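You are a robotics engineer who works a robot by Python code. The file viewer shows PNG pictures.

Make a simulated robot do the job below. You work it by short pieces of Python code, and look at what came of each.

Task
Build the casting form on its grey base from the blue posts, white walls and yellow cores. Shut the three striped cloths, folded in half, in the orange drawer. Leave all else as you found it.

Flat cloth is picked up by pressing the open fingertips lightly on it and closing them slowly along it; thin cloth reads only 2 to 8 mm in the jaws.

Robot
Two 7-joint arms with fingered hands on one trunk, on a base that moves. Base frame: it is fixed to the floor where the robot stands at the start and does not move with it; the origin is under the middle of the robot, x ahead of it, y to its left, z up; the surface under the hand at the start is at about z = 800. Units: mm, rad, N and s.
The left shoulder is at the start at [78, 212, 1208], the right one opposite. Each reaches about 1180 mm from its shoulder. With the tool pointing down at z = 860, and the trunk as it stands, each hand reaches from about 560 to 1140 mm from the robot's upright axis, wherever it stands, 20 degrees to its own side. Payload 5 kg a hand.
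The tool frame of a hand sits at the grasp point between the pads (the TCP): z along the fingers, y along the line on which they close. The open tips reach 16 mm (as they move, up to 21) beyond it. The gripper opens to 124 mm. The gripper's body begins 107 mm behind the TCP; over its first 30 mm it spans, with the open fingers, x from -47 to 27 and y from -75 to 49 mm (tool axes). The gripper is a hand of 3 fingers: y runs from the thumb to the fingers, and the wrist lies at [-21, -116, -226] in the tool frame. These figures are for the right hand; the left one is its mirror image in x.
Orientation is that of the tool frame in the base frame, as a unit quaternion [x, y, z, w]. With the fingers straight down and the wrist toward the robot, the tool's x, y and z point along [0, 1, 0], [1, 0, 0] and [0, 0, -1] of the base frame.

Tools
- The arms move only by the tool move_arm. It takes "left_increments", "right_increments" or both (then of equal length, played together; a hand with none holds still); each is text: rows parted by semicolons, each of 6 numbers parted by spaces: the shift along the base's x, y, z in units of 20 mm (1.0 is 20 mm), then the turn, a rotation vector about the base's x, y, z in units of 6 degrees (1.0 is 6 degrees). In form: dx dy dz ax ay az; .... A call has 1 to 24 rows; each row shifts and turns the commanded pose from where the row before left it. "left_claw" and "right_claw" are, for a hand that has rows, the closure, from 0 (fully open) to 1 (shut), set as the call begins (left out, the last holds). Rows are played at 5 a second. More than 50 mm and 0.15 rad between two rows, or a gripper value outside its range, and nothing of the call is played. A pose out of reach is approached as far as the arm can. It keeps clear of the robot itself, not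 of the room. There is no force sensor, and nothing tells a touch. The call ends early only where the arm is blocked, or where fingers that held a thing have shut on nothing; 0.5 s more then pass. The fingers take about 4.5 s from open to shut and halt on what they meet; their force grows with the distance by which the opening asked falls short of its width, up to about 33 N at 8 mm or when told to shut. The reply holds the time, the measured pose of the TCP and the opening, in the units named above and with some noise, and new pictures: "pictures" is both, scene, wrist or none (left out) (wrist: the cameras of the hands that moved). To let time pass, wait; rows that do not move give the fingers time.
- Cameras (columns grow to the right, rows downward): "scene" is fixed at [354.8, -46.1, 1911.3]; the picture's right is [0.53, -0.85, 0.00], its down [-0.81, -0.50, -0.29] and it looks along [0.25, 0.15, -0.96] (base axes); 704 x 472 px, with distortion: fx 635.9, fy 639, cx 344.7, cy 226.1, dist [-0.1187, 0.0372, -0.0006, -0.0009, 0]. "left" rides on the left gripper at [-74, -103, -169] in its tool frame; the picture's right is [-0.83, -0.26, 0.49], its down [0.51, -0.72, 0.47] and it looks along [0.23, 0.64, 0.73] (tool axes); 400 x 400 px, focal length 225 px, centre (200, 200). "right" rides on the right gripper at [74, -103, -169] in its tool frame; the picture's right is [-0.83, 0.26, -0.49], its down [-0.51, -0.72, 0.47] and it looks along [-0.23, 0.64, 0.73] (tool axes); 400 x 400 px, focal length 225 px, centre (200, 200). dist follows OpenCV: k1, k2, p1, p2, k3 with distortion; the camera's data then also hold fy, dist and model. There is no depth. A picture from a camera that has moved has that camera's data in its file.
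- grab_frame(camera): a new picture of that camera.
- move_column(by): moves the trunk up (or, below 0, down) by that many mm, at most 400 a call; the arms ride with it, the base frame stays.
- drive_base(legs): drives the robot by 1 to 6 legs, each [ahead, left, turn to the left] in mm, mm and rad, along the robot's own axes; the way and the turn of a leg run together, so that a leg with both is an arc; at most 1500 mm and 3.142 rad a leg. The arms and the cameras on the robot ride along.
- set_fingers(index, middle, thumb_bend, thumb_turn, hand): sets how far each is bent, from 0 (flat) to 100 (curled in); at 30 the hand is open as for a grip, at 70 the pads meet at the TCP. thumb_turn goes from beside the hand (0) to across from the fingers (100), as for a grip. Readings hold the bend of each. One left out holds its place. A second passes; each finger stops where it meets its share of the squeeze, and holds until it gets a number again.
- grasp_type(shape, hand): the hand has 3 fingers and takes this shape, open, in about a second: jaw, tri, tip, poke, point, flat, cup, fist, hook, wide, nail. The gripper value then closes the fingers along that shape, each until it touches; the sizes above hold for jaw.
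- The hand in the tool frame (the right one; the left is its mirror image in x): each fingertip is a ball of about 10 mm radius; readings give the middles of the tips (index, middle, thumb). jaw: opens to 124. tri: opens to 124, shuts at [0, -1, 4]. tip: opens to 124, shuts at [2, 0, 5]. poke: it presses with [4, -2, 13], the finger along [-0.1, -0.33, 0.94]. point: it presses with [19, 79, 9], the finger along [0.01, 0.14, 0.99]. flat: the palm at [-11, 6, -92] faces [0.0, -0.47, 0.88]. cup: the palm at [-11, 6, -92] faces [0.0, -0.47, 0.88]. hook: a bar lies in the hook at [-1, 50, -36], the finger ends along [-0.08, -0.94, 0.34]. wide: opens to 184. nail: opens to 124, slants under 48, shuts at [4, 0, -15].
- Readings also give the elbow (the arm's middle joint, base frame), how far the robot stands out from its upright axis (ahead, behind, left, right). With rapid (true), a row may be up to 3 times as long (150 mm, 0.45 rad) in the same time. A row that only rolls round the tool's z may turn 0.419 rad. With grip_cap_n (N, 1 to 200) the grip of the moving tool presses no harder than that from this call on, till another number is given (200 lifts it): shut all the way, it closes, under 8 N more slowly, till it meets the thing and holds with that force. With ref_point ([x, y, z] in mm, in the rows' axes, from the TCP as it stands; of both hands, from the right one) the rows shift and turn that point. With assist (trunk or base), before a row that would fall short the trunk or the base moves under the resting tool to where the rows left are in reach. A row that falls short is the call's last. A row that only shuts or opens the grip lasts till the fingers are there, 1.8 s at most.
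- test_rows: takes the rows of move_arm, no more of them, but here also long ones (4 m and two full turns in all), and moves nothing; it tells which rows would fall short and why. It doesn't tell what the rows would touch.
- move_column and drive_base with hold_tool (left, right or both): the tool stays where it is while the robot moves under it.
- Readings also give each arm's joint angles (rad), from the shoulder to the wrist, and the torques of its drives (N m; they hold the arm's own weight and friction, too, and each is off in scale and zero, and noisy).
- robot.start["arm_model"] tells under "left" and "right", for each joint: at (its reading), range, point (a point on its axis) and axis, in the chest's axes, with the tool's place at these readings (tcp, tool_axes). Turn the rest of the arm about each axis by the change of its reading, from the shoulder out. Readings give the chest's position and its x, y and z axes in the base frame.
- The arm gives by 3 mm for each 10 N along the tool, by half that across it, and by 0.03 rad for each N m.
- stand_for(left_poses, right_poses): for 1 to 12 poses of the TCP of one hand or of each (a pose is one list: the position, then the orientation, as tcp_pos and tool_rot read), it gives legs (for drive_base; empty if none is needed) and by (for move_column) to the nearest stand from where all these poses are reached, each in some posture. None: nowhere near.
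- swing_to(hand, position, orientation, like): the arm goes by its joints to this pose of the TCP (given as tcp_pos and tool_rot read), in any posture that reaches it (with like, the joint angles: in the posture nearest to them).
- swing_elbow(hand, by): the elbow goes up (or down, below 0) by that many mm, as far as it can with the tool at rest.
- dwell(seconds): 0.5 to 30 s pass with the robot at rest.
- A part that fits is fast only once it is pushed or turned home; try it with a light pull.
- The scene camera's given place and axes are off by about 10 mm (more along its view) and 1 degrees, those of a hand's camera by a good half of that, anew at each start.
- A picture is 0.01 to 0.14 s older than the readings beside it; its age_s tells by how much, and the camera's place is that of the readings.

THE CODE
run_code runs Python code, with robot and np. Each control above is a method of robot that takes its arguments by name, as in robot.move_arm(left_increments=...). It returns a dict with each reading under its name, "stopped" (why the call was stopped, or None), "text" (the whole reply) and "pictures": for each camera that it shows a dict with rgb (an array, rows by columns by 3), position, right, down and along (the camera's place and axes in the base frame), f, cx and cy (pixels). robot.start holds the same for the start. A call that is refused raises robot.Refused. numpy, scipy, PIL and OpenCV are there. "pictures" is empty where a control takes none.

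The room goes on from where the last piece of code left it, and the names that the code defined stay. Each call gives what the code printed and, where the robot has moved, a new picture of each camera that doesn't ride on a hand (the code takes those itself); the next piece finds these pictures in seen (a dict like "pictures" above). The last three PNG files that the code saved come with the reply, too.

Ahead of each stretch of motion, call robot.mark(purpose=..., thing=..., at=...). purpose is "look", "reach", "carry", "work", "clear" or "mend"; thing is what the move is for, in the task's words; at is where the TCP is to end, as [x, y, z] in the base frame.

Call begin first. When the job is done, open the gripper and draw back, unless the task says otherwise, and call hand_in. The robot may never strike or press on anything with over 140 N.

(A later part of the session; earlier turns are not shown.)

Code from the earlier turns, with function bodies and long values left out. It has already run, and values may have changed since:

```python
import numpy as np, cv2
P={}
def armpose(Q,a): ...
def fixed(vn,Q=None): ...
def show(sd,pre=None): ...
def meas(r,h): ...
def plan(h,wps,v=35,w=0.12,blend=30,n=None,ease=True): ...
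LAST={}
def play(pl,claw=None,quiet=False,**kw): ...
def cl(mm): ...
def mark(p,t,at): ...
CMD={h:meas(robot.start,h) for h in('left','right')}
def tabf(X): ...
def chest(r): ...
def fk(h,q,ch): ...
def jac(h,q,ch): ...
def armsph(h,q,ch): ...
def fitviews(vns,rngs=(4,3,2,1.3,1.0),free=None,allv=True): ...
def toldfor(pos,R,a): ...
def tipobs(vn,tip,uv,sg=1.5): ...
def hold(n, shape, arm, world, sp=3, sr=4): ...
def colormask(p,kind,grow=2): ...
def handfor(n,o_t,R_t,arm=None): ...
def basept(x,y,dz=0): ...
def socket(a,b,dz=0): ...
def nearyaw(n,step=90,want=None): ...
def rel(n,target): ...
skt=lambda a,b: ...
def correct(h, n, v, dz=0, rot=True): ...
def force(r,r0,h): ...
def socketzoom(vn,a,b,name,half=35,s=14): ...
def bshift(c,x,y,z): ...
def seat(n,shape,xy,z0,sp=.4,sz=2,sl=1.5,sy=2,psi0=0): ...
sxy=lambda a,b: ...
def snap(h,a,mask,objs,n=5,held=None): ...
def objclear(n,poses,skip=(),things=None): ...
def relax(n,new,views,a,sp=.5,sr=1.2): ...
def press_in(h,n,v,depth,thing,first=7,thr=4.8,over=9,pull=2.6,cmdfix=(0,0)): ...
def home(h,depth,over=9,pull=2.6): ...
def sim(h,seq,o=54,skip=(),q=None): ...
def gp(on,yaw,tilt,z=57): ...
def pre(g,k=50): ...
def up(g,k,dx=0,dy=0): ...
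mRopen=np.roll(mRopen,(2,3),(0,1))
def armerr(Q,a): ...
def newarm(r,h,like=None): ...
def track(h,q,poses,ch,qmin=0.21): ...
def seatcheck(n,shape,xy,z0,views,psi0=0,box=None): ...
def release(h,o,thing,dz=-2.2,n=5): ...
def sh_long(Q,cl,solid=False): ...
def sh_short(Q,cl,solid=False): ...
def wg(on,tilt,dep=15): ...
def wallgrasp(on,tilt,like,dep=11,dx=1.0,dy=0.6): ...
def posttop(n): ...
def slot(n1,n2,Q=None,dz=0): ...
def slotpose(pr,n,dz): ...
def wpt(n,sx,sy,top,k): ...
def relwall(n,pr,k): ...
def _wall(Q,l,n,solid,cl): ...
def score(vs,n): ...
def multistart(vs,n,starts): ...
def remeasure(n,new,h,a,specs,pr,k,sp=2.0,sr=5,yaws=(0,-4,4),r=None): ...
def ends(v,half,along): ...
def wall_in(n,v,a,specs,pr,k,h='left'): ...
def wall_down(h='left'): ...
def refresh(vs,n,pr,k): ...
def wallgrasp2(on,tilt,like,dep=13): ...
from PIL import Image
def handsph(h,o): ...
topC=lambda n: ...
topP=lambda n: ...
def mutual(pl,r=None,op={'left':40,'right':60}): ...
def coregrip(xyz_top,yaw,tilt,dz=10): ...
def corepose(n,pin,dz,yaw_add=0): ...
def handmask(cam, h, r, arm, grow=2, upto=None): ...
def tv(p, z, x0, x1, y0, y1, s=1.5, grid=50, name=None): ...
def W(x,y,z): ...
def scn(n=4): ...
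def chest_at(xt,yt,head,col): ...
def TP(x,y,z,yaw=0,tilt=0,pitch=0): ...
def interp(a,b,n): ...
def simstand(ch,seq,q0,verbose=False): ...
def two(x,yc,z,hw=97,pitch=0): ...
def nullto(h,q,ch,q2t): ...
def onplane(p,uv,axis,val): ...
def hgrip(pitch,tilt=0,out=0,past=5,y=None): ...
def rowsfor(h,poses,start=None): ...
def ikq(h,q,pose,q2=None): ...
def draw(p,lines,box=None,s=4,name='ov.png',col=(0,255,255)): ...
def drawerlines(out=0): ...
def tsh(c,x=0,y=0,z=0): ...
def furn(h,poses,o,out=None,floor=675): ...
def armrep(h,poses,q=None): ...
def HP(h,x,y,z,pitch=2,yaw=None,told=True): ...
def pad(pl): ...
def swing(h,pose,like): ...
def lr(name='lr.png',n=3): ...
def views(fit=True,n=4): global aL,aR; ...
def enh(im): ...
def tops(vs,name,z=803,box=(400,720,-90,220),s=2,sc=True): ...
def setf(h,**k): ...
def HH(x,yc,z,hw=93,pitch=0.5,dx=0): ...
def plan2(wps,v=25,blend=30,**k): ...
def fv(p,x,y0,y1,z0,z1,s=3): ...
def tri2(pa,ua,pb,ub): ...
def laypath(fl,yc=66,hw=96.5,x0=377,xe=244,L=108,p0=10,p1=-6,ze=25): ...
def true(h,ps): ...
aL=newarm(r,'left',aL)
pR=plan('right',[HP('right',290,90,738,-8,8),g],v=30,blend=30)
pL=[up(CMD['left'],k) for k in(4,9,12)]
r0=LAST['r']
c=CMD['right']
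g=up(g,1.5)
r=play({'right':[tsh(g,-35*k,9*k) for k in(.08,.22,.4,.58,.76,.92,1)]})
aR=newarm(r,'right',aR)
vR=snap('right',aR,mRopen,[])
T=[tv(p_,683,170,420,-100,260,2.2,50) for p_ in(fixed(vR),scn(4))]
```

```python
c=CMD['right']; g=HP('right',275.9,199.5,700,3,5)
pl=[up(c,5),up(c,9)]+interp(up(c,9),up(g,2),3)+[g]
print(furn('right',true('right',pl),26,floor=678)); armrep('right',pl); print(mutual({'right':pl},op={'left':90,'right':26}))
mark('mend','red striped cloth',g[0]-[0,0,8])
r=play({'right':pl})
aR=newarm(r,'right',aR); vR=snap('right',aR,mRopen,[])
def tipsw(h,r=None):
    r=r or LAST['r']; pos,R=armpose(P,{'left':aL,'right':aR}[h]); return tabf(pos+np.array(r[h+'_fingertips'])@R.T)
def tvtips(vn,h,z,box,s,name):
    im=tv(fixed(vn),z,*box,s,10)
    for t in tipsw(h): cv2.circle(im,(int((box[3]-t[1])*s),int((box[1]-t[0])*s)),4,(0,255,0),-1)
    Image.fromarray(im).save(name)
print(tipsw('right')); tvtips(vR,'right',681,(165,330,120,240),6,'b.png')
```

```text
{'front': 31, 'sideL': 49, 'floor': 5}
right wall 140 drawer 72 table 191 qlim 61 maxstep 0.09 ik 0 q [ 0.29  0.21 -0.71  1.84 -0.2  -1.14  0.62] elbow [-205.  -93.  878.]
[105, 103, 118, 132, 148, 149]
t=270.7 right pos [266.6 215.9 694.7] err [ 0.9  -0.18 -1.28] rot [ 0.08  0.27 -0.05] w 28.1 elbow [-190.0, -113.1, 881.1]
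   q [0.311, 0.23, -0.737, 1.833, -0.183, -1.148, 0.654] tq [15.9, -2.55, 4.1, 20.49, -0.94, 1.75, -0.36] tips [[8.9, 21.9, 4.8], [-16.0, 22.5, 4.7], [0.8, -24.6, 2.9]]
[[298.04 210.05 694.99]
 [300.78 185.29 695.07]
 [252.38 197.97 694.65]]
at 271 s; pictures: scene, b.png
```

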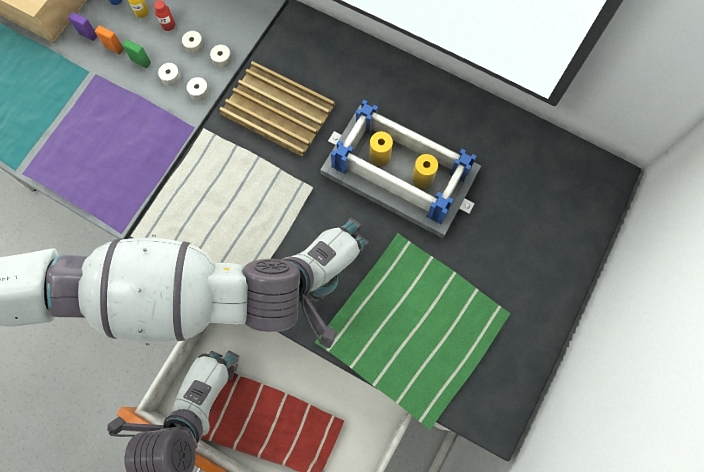

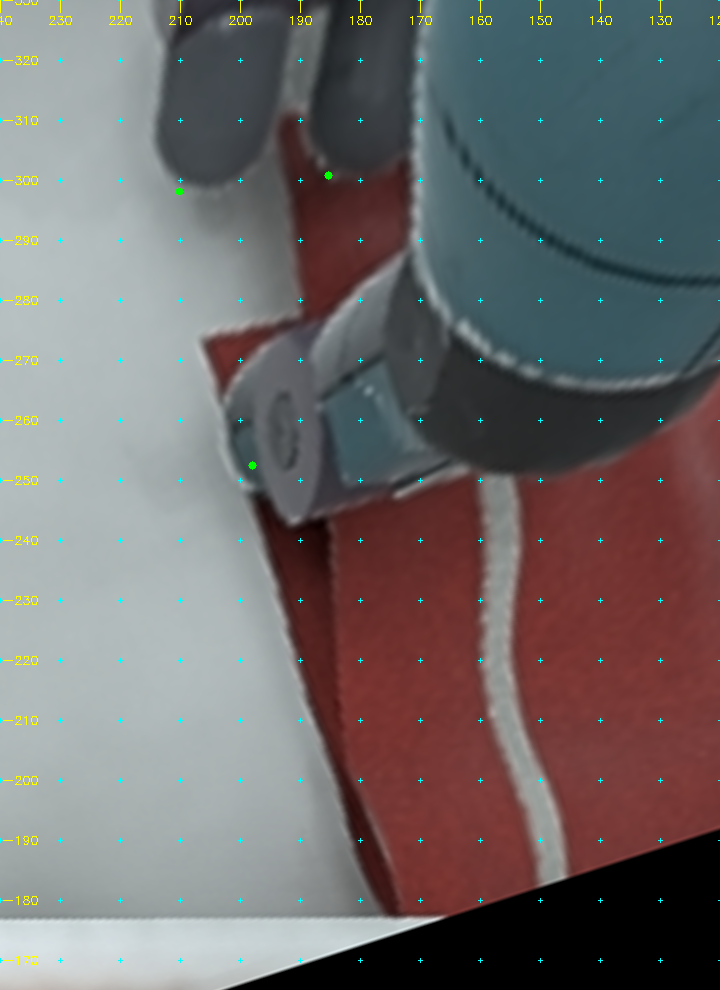

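```python
r0=LAST['r']; c=tsh(CMD['right'],3,-1.2,0); g=(np.r_[c[0][:2],686.6],c[1])
r=play({'right':[up(g,k) for k in(6,2.5,.5,0)]}); print(force(r,r0,'right'))
def wrench(r,r0,h):
    J=jac(h,r[h+'_joint angles'],chest(r))[0].copy(); J[:3]/=1000; dt=np.array(r[h+'_joint torques'])-r0[h+'_joint torques']; w=np.array([.3,.3,.4,.4,3,3,3])
    return np.linalg.lstsq(J.T*w[:,None],dt*w,rcond=None)[0]
print(wrench(r,r0,'right'))
aR=newarm(r,'right',aR); vR=snap('right',aR,mRopen,[]); print(tipsw('right')); tvtips(vR,'right',681,(165,330,120,240),6,'b.png')
```

```text
t=271.8 right pos [269.5 215.8 691.3] err [0.74 0.76 4.7 ] rot [ 0.14  0.68 -0.05] w 26.7 elbow [-187.0, -112.2, 881.0]
   q [0.318, 0.227, -0.733, 1.817, -0.173, -1.141, 0.651] tq [10.92, -2.13, 2.77, 11.58, -0.47, 0.25, -0.38] tips [[8.9, 21.9, 4.8], [-16.0, 22.5, 4.7], [-1.5, -22.8, 2.5]]
[  7.41   5.07 -18.85]
[  7.98   6.73 -16.41  -1.41   1.19  -0.8 ]
[[300.91 209.81 691.45]
 [303.65 185.06 691.48]
 [257.21 195.59 691.88]]
at 272 s; pictures: scene, b.png
```

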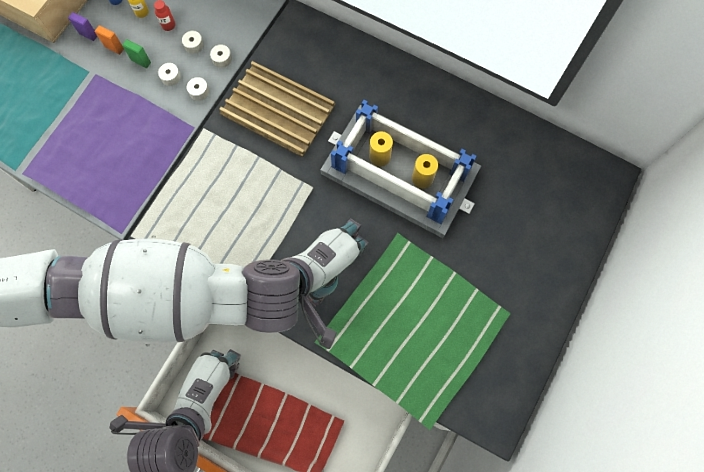

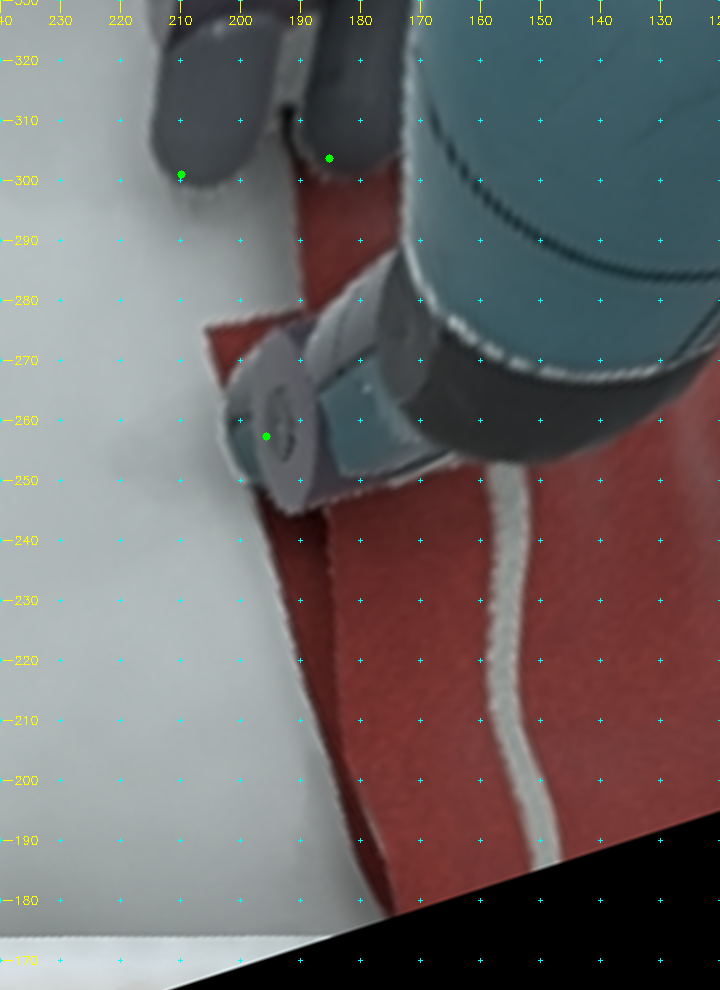

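```python
g=(np.r_[g[0][:2],688.8],HP('right',0,0,0,0.5,5)[1])
r=play({'right':[g,g]}); print(wrench(r,r0,'right'),force(r,r0,'right')); print(tipsw('right',r) if False else '')
aR=newarm(r,'right',aR); print(tipsw('right'))
```

```text
t=272.7 right pos [269.9 215.  690. ] err [ 1.14 -0.04  1.2 ] rot [0.01 0.29 0.01] w 28.1 elbow [-180.2, -109.0, 881.1]
   q [0.333, 0.222, -0.73, 1.81, -0.141, -1.182, 0.634] tq [12.58, -1.74, 3.32, 18.16, -0.72, 0.94, -0.34] tips [[9.0, 23.1, 4.9], [-16.0, 22.5, 4.7], [-0.3, -23.4, 2.9]]
[-1.75  0.23 -3.92 -0.23 -0.08 -0.29] [-1.61 -0.06 -4.05]

[[302.28 209.2  689.21]
 [303.87 184.24 689.39]
 [256.77 195.87 691.03]]
at 273 s; pictures: scene
```

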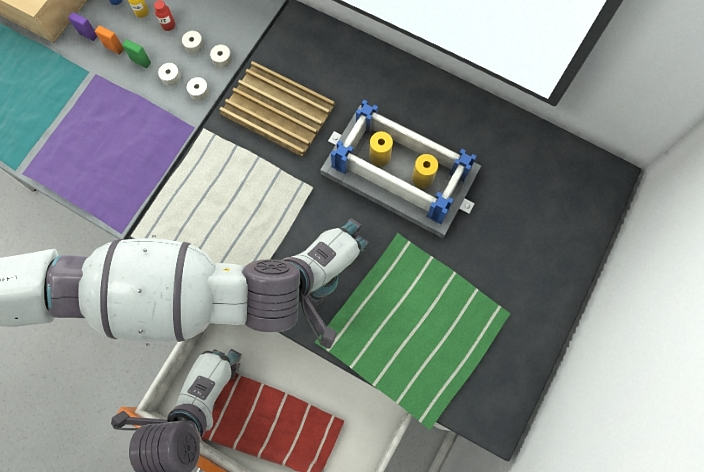

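```python
g=up(g,-0.8); r=play({'right':[g]},quiet=True,grip_cap_n=30)
r=setf('right',middle=72,thumb_bend=72)
aR=newarm(r,'right',aR); vR=snap('right',aR,mRopen,[]); print(tipsw('right')); tvtips(vR,'right',681,(165,330,120,240),6,'b.png')
Image.fromarray(fixed(vR)['rgb'].astype(np.uint8)).resize((800,800)).save('r.png')
```

```text
setf 274.3 None [64.0, 71.0, 70.0, 100.0] [[9.5, 19.6, 4.7], [-16.0, 7.1, 1.2], [0.5, -7.6, 2.5]] [268.9, 215.2, 689.8] 12.9
[[297.76 209.64 689.2 ]
 [287.53 183.14 692.63]
 [271.44 198.29 691.29]]
at 274 s; pictures: scene, b.png, r.png
```

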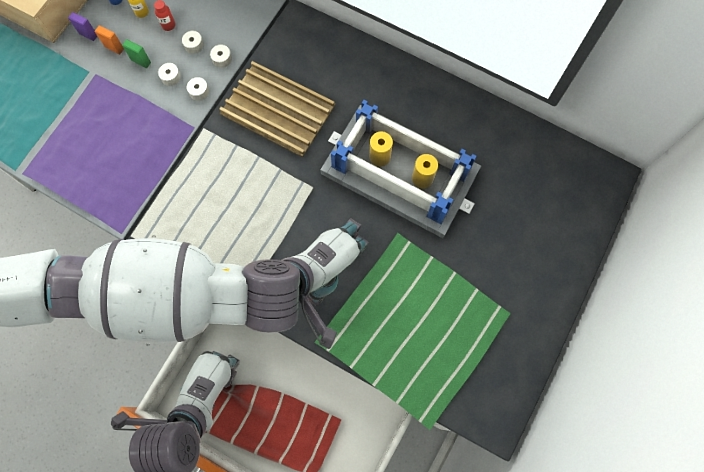

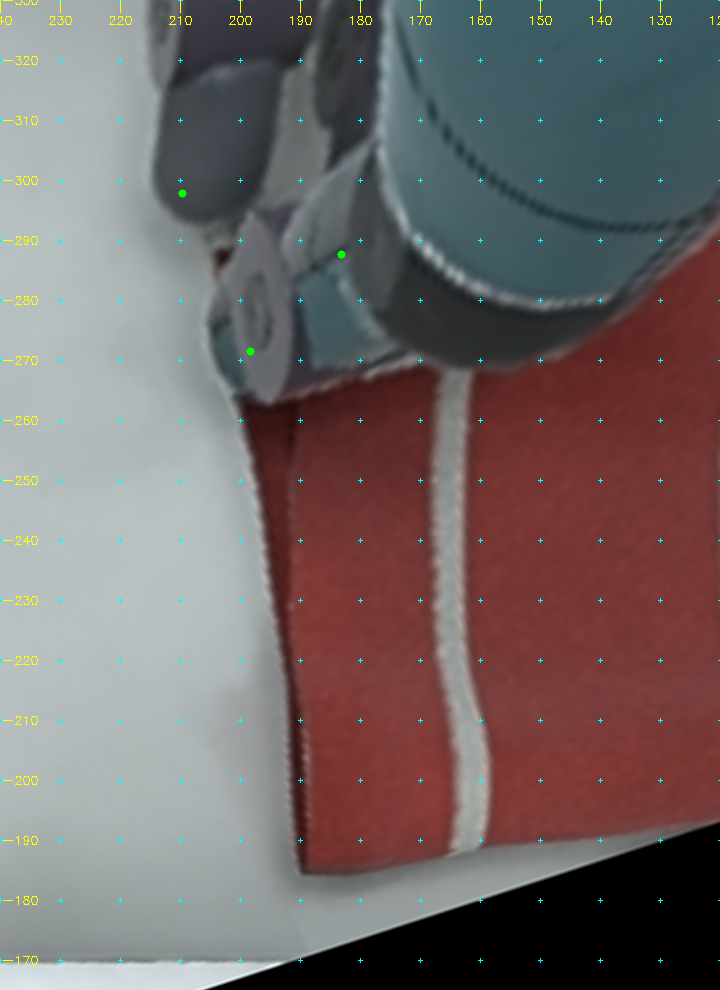

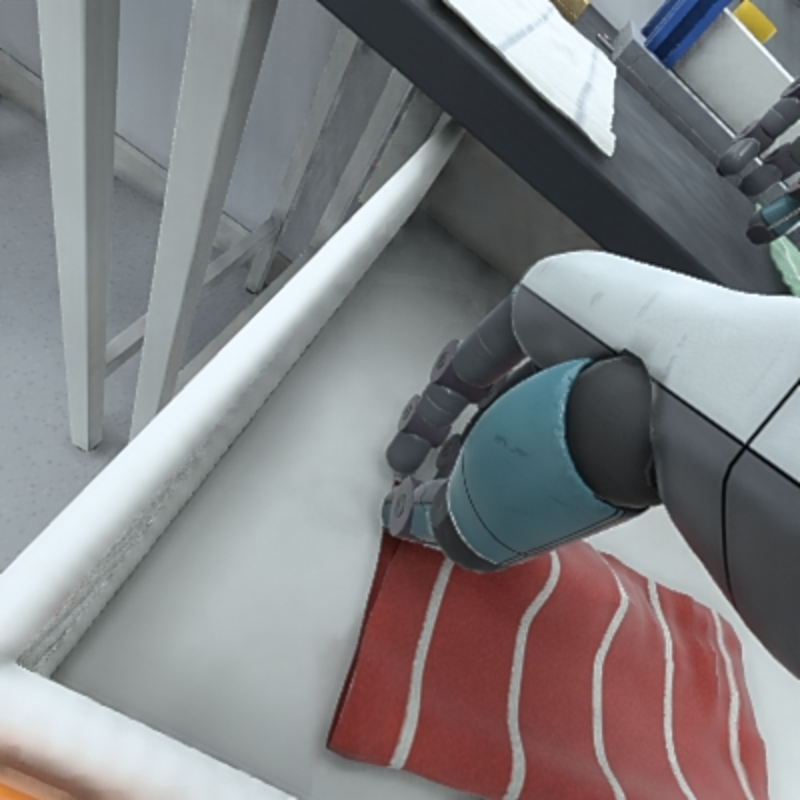

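```python
c=CMD['right']; mark('clear','red striped cloth',HP('right',280,60,790)[0])
pl=[up(c,5),up(c,14)]; sv=CMD['right']; CMD['right']=pl[-1]
pl+=plan('right',[HP('right',278,175,745,0,5),HP('right',280,60,790,5,3)],v=32,blend=30); CMD['right']=sv
print(furn('right',true('right',pl),26,floor=678)); armrep('right',pl); print(mutual({'right':pl},op={'left':90,'right':26}))
r=play({'right':pl})
aR=newarm(r,'right',aR); vR=snap('right',aR,mRopen,[]); T=[tv(p_,683,160,400,-100,240,2.4,50) for p_ in(fixed(vR),scn(4))]; Image.fromarray(np.hstack(T)).save('b.png')
Image.fromarray(fixed(vR)['rgb'].astype(np.uint8)).resize((800,800)).save('r.png')
```

```text
{'front': 37, 'sideL': 49, 'floor': 4}
right wall 39 drawer 67 table 216 qlim 43 maxstep 0.06 ik 0 q [ 0.29  0.45 -0.56  2.08  0.02 -1.22  0.59] elbow [-215. -207.  912.]
[138, 133, 128, 123, 125, 132, 141, 139, 138]
t=276.6 right pos [277.4  77.  784.4] err [ 0.64  0.04 -1.58] rot [ 0.12  0.24 -0.08] w 9.9 elbow [-204.1, -218.1, 911.9]
   q [0.286, 0.45, -0.56, 2.077, 0.03, -1.218, 0.588] tq [15.96, 3.68, 6.7, 20.09, -0.99, 1.69, -0.27] tips [[9.5, 19.6, 4.7], [-16.0, 7.1, 1.2], [3.2, -3.8, 2.6]]
at 277 s; pictures: scene, b.png, r.png
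```

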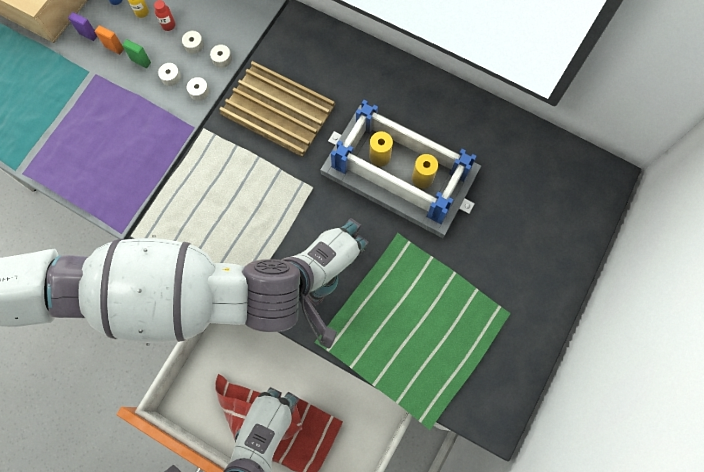

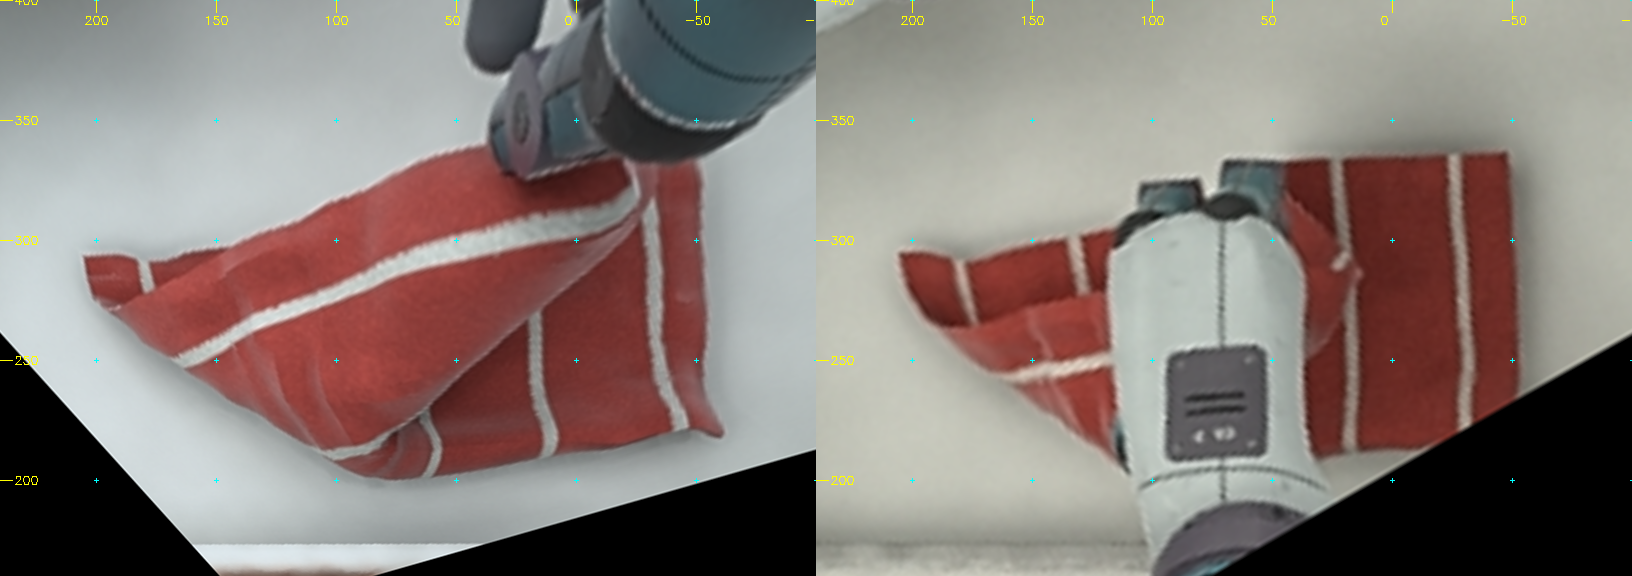

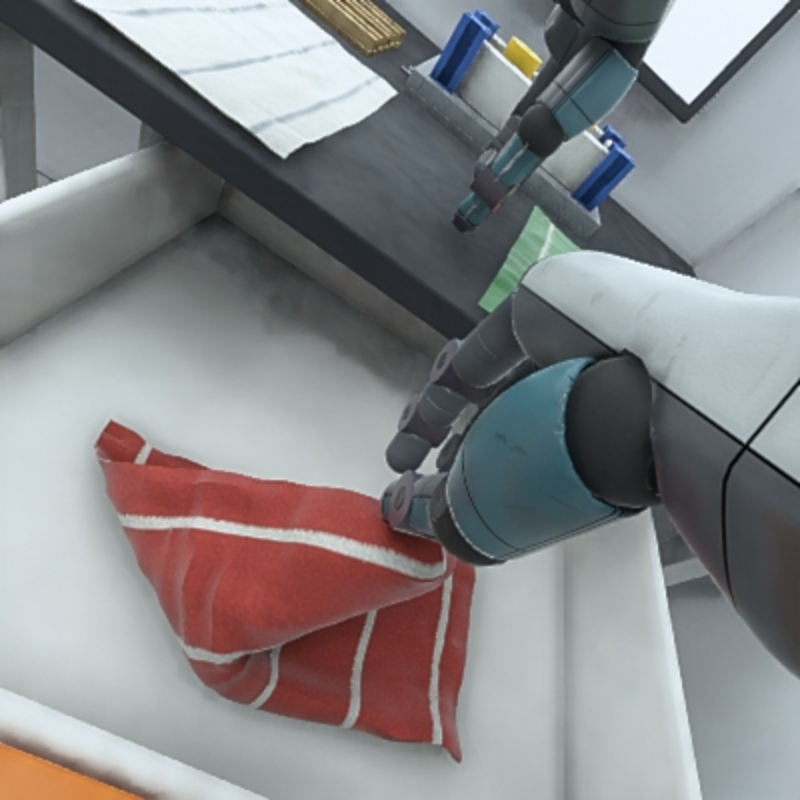

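```python
mark('mend','red striped cloth',HP('right',285,197,697)[0])
pl=plan('right',[HP('right',262,120,778,2,4),HP('right',252,172,755,0,5),HP('right',262,196,728,0,5)],v=14,blend=25)
print(len(pl),furn('right',true('right',pl),10,floor=678)); armrep('right',pl); print(mutual({'right':pl},op={'left':90,'right':26}))
r=play({'right':pl})
def lookR(box=(160,400,-100,260)):
    global aR,vR
    aR=newarm(LAST['r'],'right',aR); vR=snap('right',aR,mRopen,[]); T=[tv(p_,683,*box,2.3,50) for p_ in(fixed(vR),scn(4))]; Image.fromarray(np.hstack(T)).save('b.png')
    Image.fromarray(fixed(vR)['rgb'].astype(np.uint8)).resize((900,900),Image.BICUBIC).save('r.png')
lookR()
```

```text
13 {'front': 33, 'sideL': 54, 'floor': 35}
right wall 43 drawer 95 table 244 qlim 43 maxstep 0.03 ik 0 q [ 0.32  0.24 -0.73  1.91 -0.14 -1.26  0.62] elbow [-194. -107.  882.]
[139, 140, 142, 140, 137, 136, 135, 135, 136, 135, 134, 134, 133]
t=279.5 right pos [252.6 212.2 722.6] err [ 0.61  0.31 -1.38] rot [-0.04  0.35 -0.31] w 9.9 elbow [-187.9, -113.9, 881.2]
   q [0.316, 0.232, -0.726, 1.908, -0.136, -1.267, 0.623] tq [15.02, -2.79, 4.68, 20.85, -1.19, 1.82, -0.15] tips [[9.5, 19.6, 4.7], [-16.0, 7.1, 1.2], [3.2, -3.8, 2.6]]
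at 280 s; pictures: scene, b.png, r.png
```

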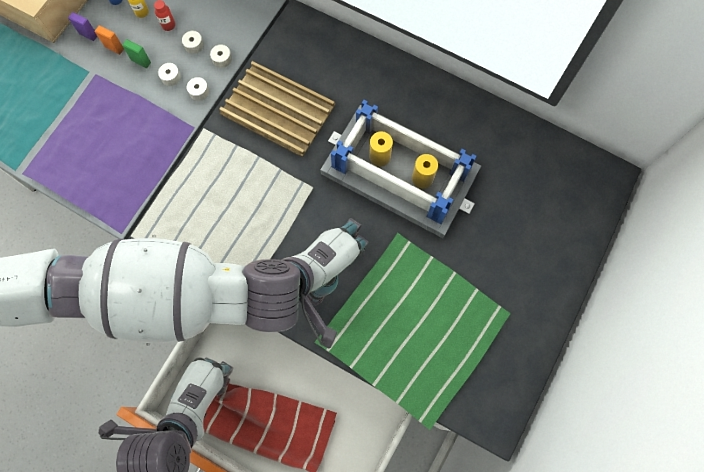

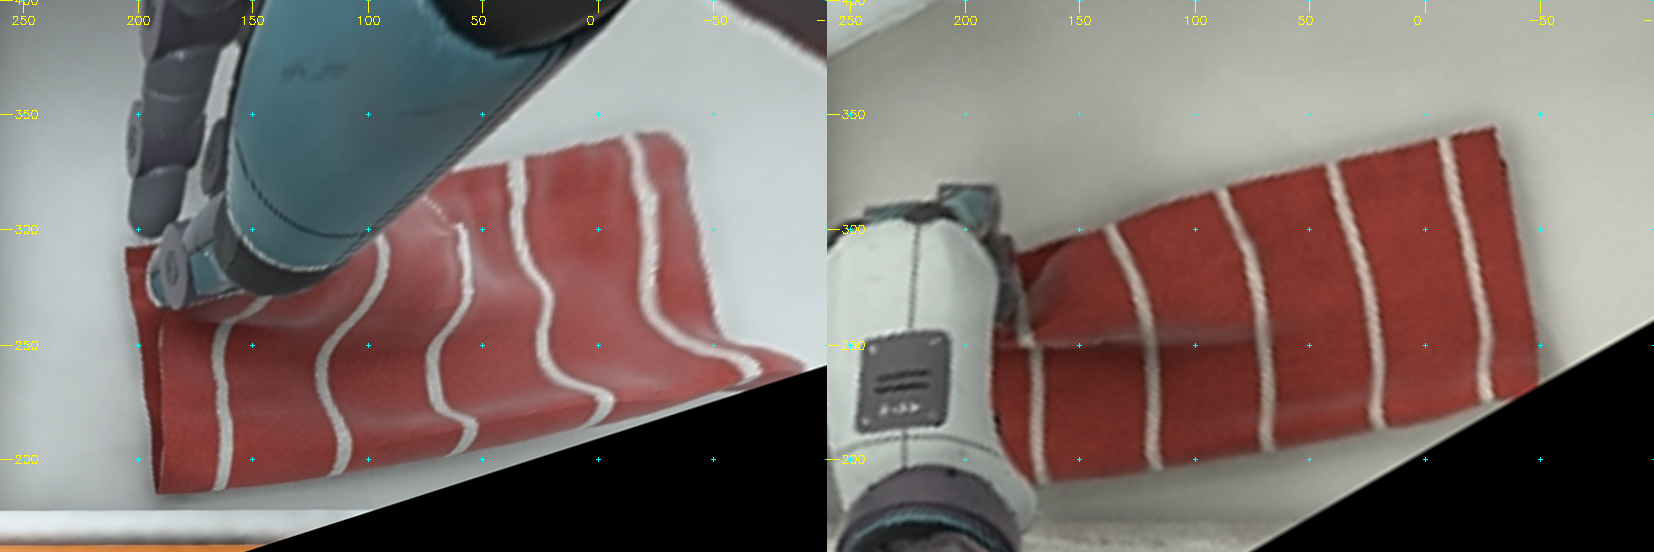

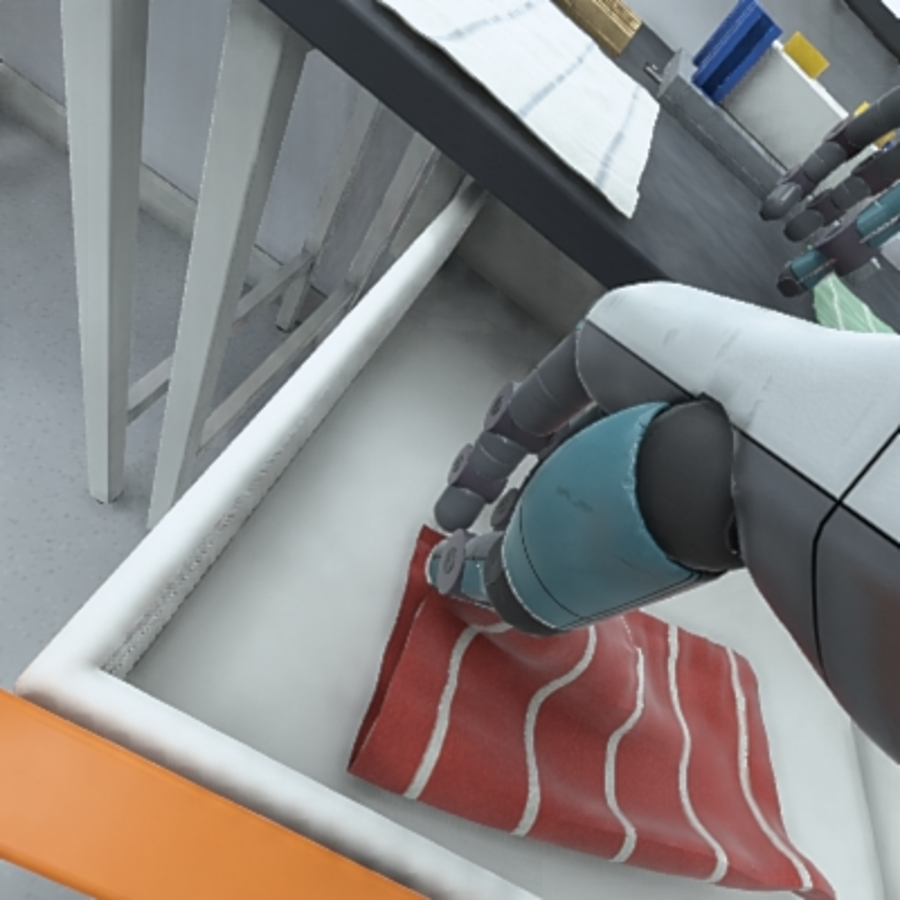

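```python
pl=plan('right',[HP('right',280,200,712,0,5),HP('right',289,201,699,0,5)],v=10,blend=10)
r=play({'right':pl},quiet=True)
c=CMD['right']; mark('clear','red striped cloth',c[0]+[0,0,50])
r=play({'right':[c]*4},{'right':cl(24)},quiet=True); print(r['right_grip_width'],r['right_fingertips'])
r=play({'right':[up(c,6),up(c,18),tsh(c,0,-8,34),tsh(c,0,-30,48),tsh(c,0,-45,54)]})
lookR()
```

```text
25.7 [[9.3, 20.6, 4.8], [-15.3, 22.0, 4.8], [0.6, -23.1, 3.4]]
t=283.9 right pos [281.5 173.3 747.6] err [ 0.54  0.01 -1.38] rot [ 0.13  0.2  -0.31] w 25.7 elbow [-167.8, -138.1, 889.0]
   q [0.36, 0.279, -0.67, 1.932, -0.042, -1.29, 0.578] tq [18.64, -2.25, 5.86, 20.02, -1.08, 1.58, -0.26] tips [[9.3, 20.6, 4.8], [-15.3, 22.0, 4.8], [0.6, -23.1, 3.4]]
at 284 s; pictures: scene, b.png, r.png
```

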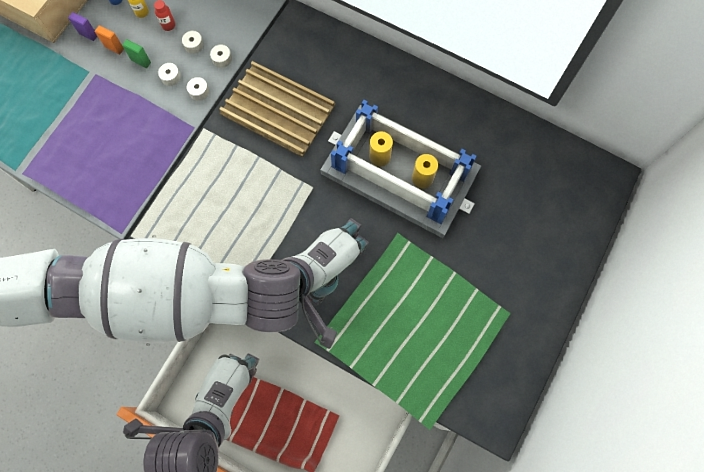

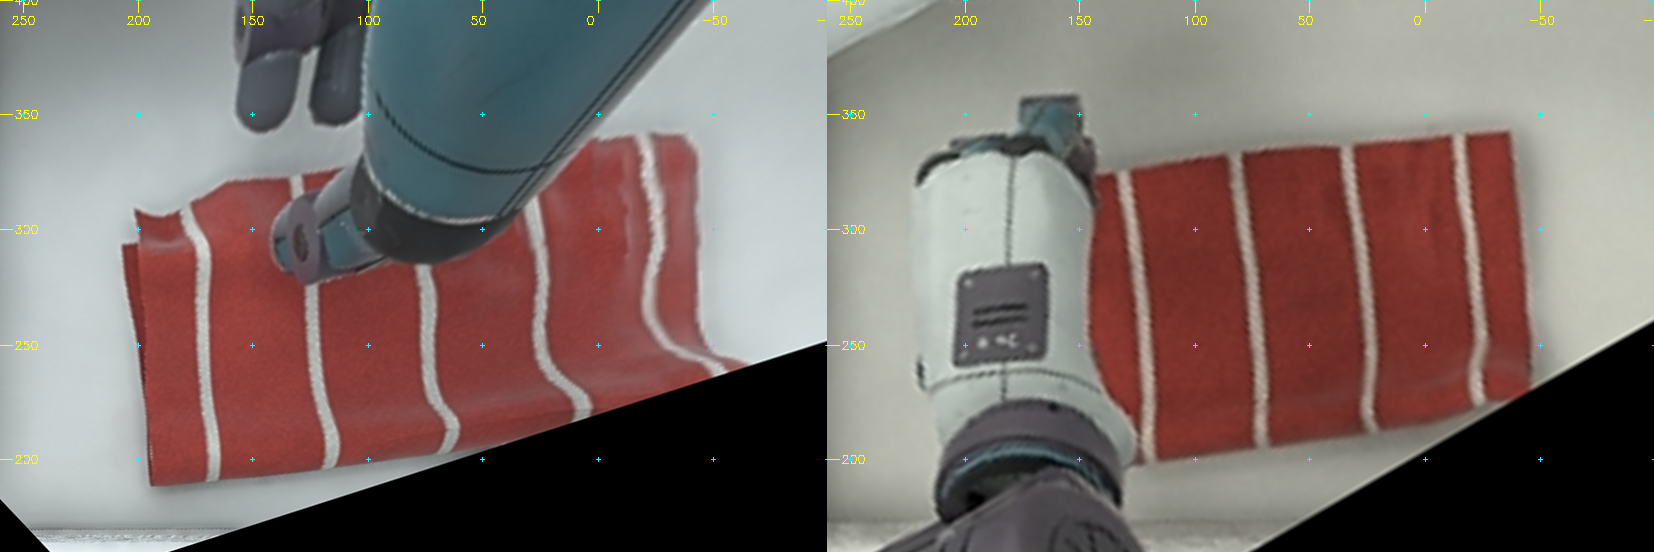

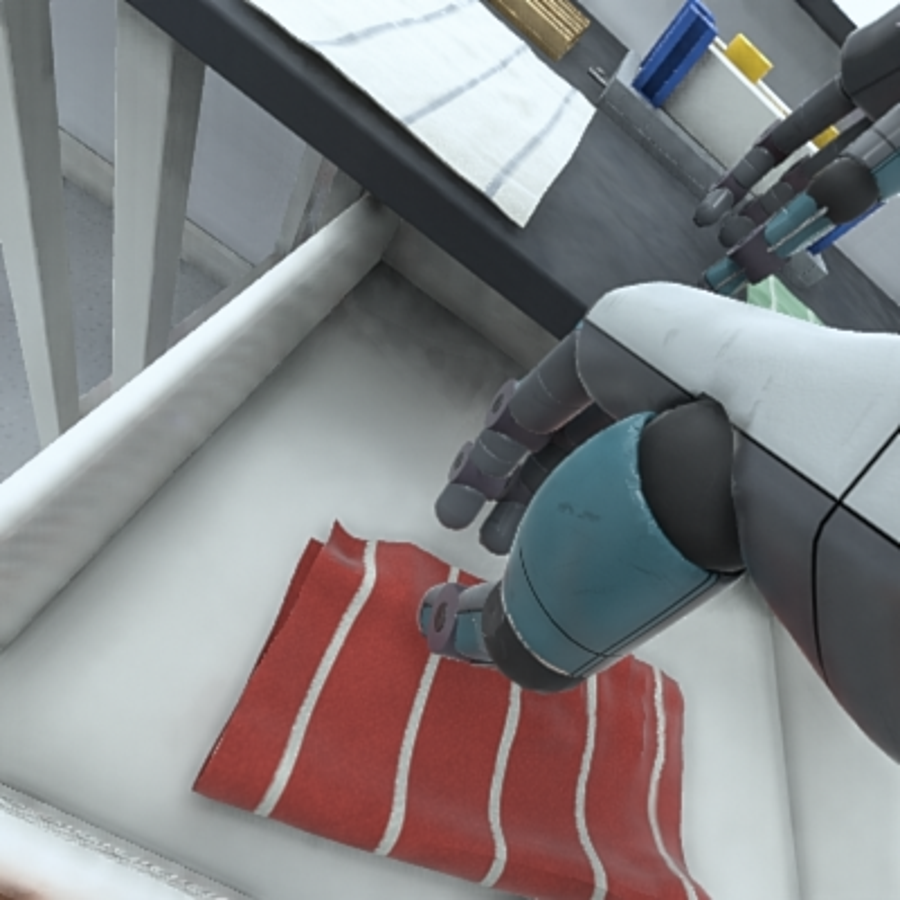

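```python
SC=scn(5); tv(SC,803,380,720,-260,120,3,50,'tv.png')
ch=chest(LAST['r'])
for wp in (HP('right',315,95,885,14,0),HP('right',325,70,895,14,0)):
    pR=plan('right',[HP('right',295,140,820,4,3),wp],v=34,blend=30); print(furn('right',true('right',pR),50,floor=678)); qa=armrep('right',pR); print(mutual({'right':pR},op={'left':90,'right':50}))
    for zt in (880,900):
        tgt=HP('right',515,-172,zt,1,-1); qT=ikq('right',[0.76,0.22,-0.1,1.45,0.35,-1.24,0],tgt,0.22)
        path=[fk('right',qa+(qT-qa)*t,ch) for t in np.linspace(0,1,15)]
        print('  ',qT,furn('right',[p_[:2] for p_ in path],60),[tabf(p_[0]).round().astype(int).tolist() for p_ in path[::2]],round(min(tabf(p_[2][3])[1] for p_ in path)))
        SL=np.vstack([armsph('left',LAST['r']['left_joint angles'],ch),np.c_[CMD['left'][0]+handsph('left',90)[:,:3]@CMD['left'][1].T,handsph('left',90)[:,3]]]); H=handsph('right',60)
        print('  ',[round(float((np.linalg.norm((p_[0]+H[:,:3]@p_[1].T)[:,None]-SL[None,:,:3],axis=2)-H[:,3][:,None]-SL[None,:,3]).min())) for p_ in path])
```

```text
{}
right wall 77 drawer 116 table 244 qlim 33 maxstep 0.06 ik 0 q [ 0.35  0.36 -0.58  2.18 -0.12 -1.31  0.62] elbow [-180. -168.  900.]
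[107, 95, 79, 66, 62, 57]
   [ 0.7   0.22  0.    1.54  0.27 -1.34 -0.08] {'top': 55} [[315, 98, 881], [358, 55, 876], [395, 12, 874], [428, -31, 873], [456, -71, 874], [479, -109, 875], [499, -141, 876], [515, -169, 876]] -168
   [56, 43, 36, 19, 6, -8, -1, 16, 34, 52, 53, 55, 64, 76, 90]
   [ 0.72  0.22  0.01  1.57  0.27 -1.38 -0.08] {} [[315, 98, 881], [358, 55, 878], [395, 11, 879], [428, -32, 881], [456, -72, 884], [479, -109, 888], [499, -142, 892], [515, -169, 896]] -168
   [56, 42, 34, 17, 2, -9, -2, 16, 35, 54, 58, 62, 72, 84, 99]
{}
right wall 61 drawer 116 table 244 qlim 33 maxstep 0.05 ik 0 q [ 0.37  0.39 -0.54  2.18 -0.06 -1.31  0.6 ] elbow [-174. -185.  907.]
[108, 96, 81, 70, 63, 51, 47]
   [ 0.7   0.22  0.    1.54  0.27 -1.34 -0.08] {} [[325, 73, 891], [366, 33, 887], [401, -8, 884], [432, -47, 883], [458, -84, 882], [481, -117, 881], [499, -146, 879], [515, -169, 876]] -185
   [46, 38, 24, 9, -5, 0, 13, 30, 47, 61, 59, 61, 69, 79, 90]
   [ 0.72  0.22  0.01  1.57  0.27 -1.38 -0.08] {} [[325, 73, 891], [366, 32, 889], [401, -8, 889], [432, -48, 891], [458, -84, 893], [480, -117, 894], [499, -146, 896], [515, -169, 896]] -185
   [46, 37, 23, 7, -8, -1, 14, 31, 49, 66, 65, 69, 77, 87, 99]
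at 284 s; pictures: tv.png
```

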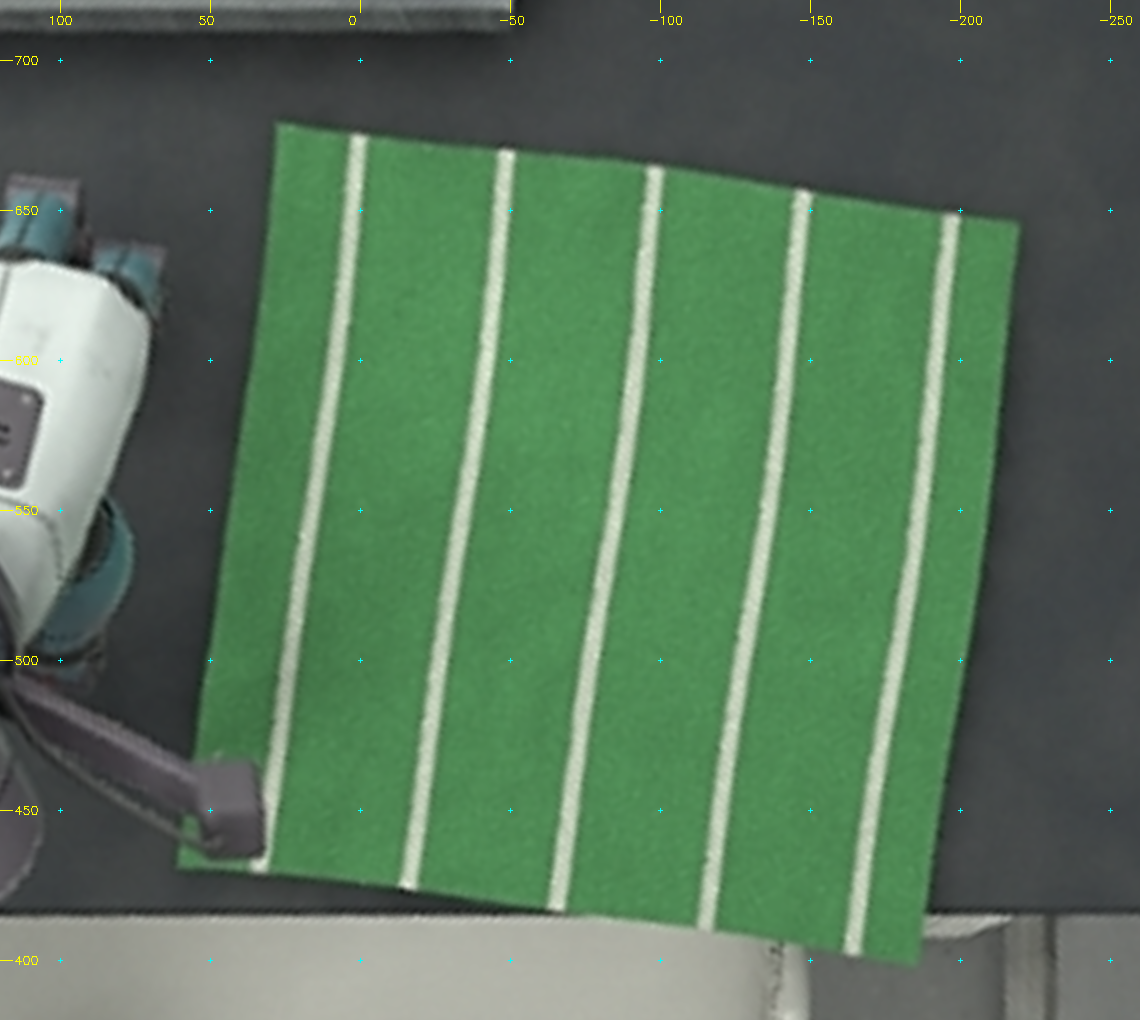

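```python
qa=np.array(LAST['r']['right_joint angles'])
for tgt in(HP('right',345,-100,870,5,0),HP('right',370,-130,875,4,-1),HP('right',400,-150,885,3,-1)):
    qT=ikq('right',[0.4,0.22,0,1.9,0.3,-1.3,0],tgt,0.22)
    path=[fk('right',qa+(qT-qa)*t,ch) for t in np.linspace(0,1,15)]
    print('  ',qT,furn('right',[p_[:2] for p_ in path],26,floor=705),[tabf(p_[0]).round().astype(int).tolist() for p_ in path[::2]],round(min(tabf(p_[2][3])[1] for p_ in path)))
    H=handsph('right',30); print('  ',[round(float((np.linalg.norm((p_[0]+H[:,:3]@p_[1].T)[:,None]-SL[None,:,:3],axis=2)-H[:,3][:,None]-SL[None,:,3]).min())) for p_ in path])
```

```text
[ 0.31  0.22 -0.01  2.05  0.24 -1.37  0.03] {'top': 35, 'floor': 27} [[290, 158, 747], [308, 126, 766], [323, 92, 784], [335, 56, 802], [343, 19, 819], [347, -19, 836], [348, -58, 851], [345, -97, 866]] -130
   [112, 107, 103, 102, 97, 91, 82, 74, 66, 61, 61, 65, 72, 83, 97]
   [ 0.38  0.22  0.04  1.98  0.26 -1.39 -0.01] {'top': 22, 'floor': 27} [[290, 158, 747], [314, 121, 766], [334, 82, 785], [349, 41, 804], [361, 0, 822], [368, -42, 839], [371, -85, 855], [370, -127, 871]] -130
   [112, 105, 101, 96, 87, 79, 71, 61, 52, 50, 54, 64, 78, 94, 112]
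   [ 0.46  0.22  0.06  1.9   0.27 -1.41 -0.04] {'top': 11, 'floor': 27} [[290, 158, 747], [320, 116, 767], [345, 73, 786], [366, 29, 806], [381, -15, 826], [392, -59, 845], [398, -103, 864], [400, -147, 881]] -130
   [112, 103, 97, 88, 75, 67, 59, 46, 39, 41, 50, 65, 83, 103, 124]
at 284 s; pictures: none, as the robot has not moved
```

```python
tgt=HP('right',348,-112,873,5,0); qT=ikq('right',[0.4,0.22,0,1.9,0.3,-1.3,0],tgt,0.22)
mark('reach','green striped cloth',HP('right',526,-178,815)[0])
r=swing('right',tgt,qT)
gL=HP('left',552,14,827,0.3,-13.5); gR=HP('right',526,-178,827,1.0,-1.5)
pR=plan('right',[HP('right',490,-172,862,1,-1.5),gR],v=26,blend=35); pL=plan('left',[HP('left',553,40,832,0.3,-11),gL],n=6); pL=[CMD['left']]*(len(pR)-6)+pL
print(len(pR),mutual({'left':pL,'right':pR},op={'left':90,'right':90}),furn('right',true('right',pR),90)); armrep('right',pR); armrep('left',pL)
r=play({'left':pL,'right':pR},{'right':cl(90)})
vL,vR=views(); sd=fitviews([vL,vR],free=[aL,aR],rngs=(4,3,2,1.5,1),allv=False); show(sd,[aL,aR]); print(armerr(P,aL)[0],armerr(P,aR)[0]); print(tipsw('left'),tipsw('right'))
tops([vL,vR],'a.png',803,(380,700,-240,80),1.9)
```

```text
None 285.9 [ 348.1 -108.9  869.1] [0.319, 0.223, 0.016, 2.037, 0.258, -1.372, 0.01] [-184.37 -125.06  888.  ]
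10 [104, 106, 111, 117, 104, 82, 60, 40, 27, 22] {'top': 11, 'sideR': 58}
right wall 72 drawer 122 table 171 qlim 50 maxstep 0.08 ik 0 q [ 0.69  0.23 -0.02  1.43  0.28 -1.21 -0.08] elbow [ -23. -141.  946.]
left wall 324 drawer 272 table 186 qlim 61 maxstep 0.09 ik 0 q [ 1.35  0.21 -1.49  1.22  0.58 -1.03  1.09] elbow [ 224.  434. 1142.]
t=288.3 left pos [549.3  36.1 828.4] err [-0.04 -0.35 -0.57] rot [0.13 0.17 0.21] w 92.7 elbow [193.1, 441.0, 1123.1]
   q [1.304, 0.199, -1.405, 1.215, 0.534, -1.061, 1.037] tq [33.51, -2.05, 20.34, 5.76, -1.0, 0.82, 0.46] tips [[-7.8, 53.8, 5.3], [16.0, 55.2, 5.7], [0.4, -56.3, 3.7]]
t=288.3 right pos [ 534.7 -148.6  823. ] err [ 0.37 -0.13  0.02] rot [-0.21  0.21  0.11] w 87.8 elbow [-14.9, -144.9, 946.9]
   q [0.693, 0.236, -0.033, 1.428, 0.284, -1.215, -0.072] tq [33.86, 4.05, 4.48, 20.41, -0.24, 1.96, -0.35] tips [[9.3, 54.3, 5.4], [-15.8, 54.6, 5.2], [-0.1, -55.2, 3.0]]
aL277.a 0.02(0.09); aL277.b -0.18(0.10); aL277.c 0.38(0.07); aL277.x 1.11(0.61); aL277.y 3.04(0.26); aL277.z -1.30(0.53); aR278.a -0.23(0.10); aR278.b -0.07(0.10); aR278.c 0.16(0.06); aR278.x -0.16(0.49); aR278.y -0.81(0.31); aR278.z 1.14(0.52)
[ 2.07  4.9  -2.36] [ 0.64 -2.98  2.05]
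[[603.34  -6.4  820.8 ]
 [610.14  16.46 820.53]
 [498.01  26.69 822.23]] [[ 581.7  -170.1   820.63]
 [ 581.41 -195.2   820.92]
 [ 471.99 -176.92  821.03]]
at 288 s; pictures: scene, a.png
```

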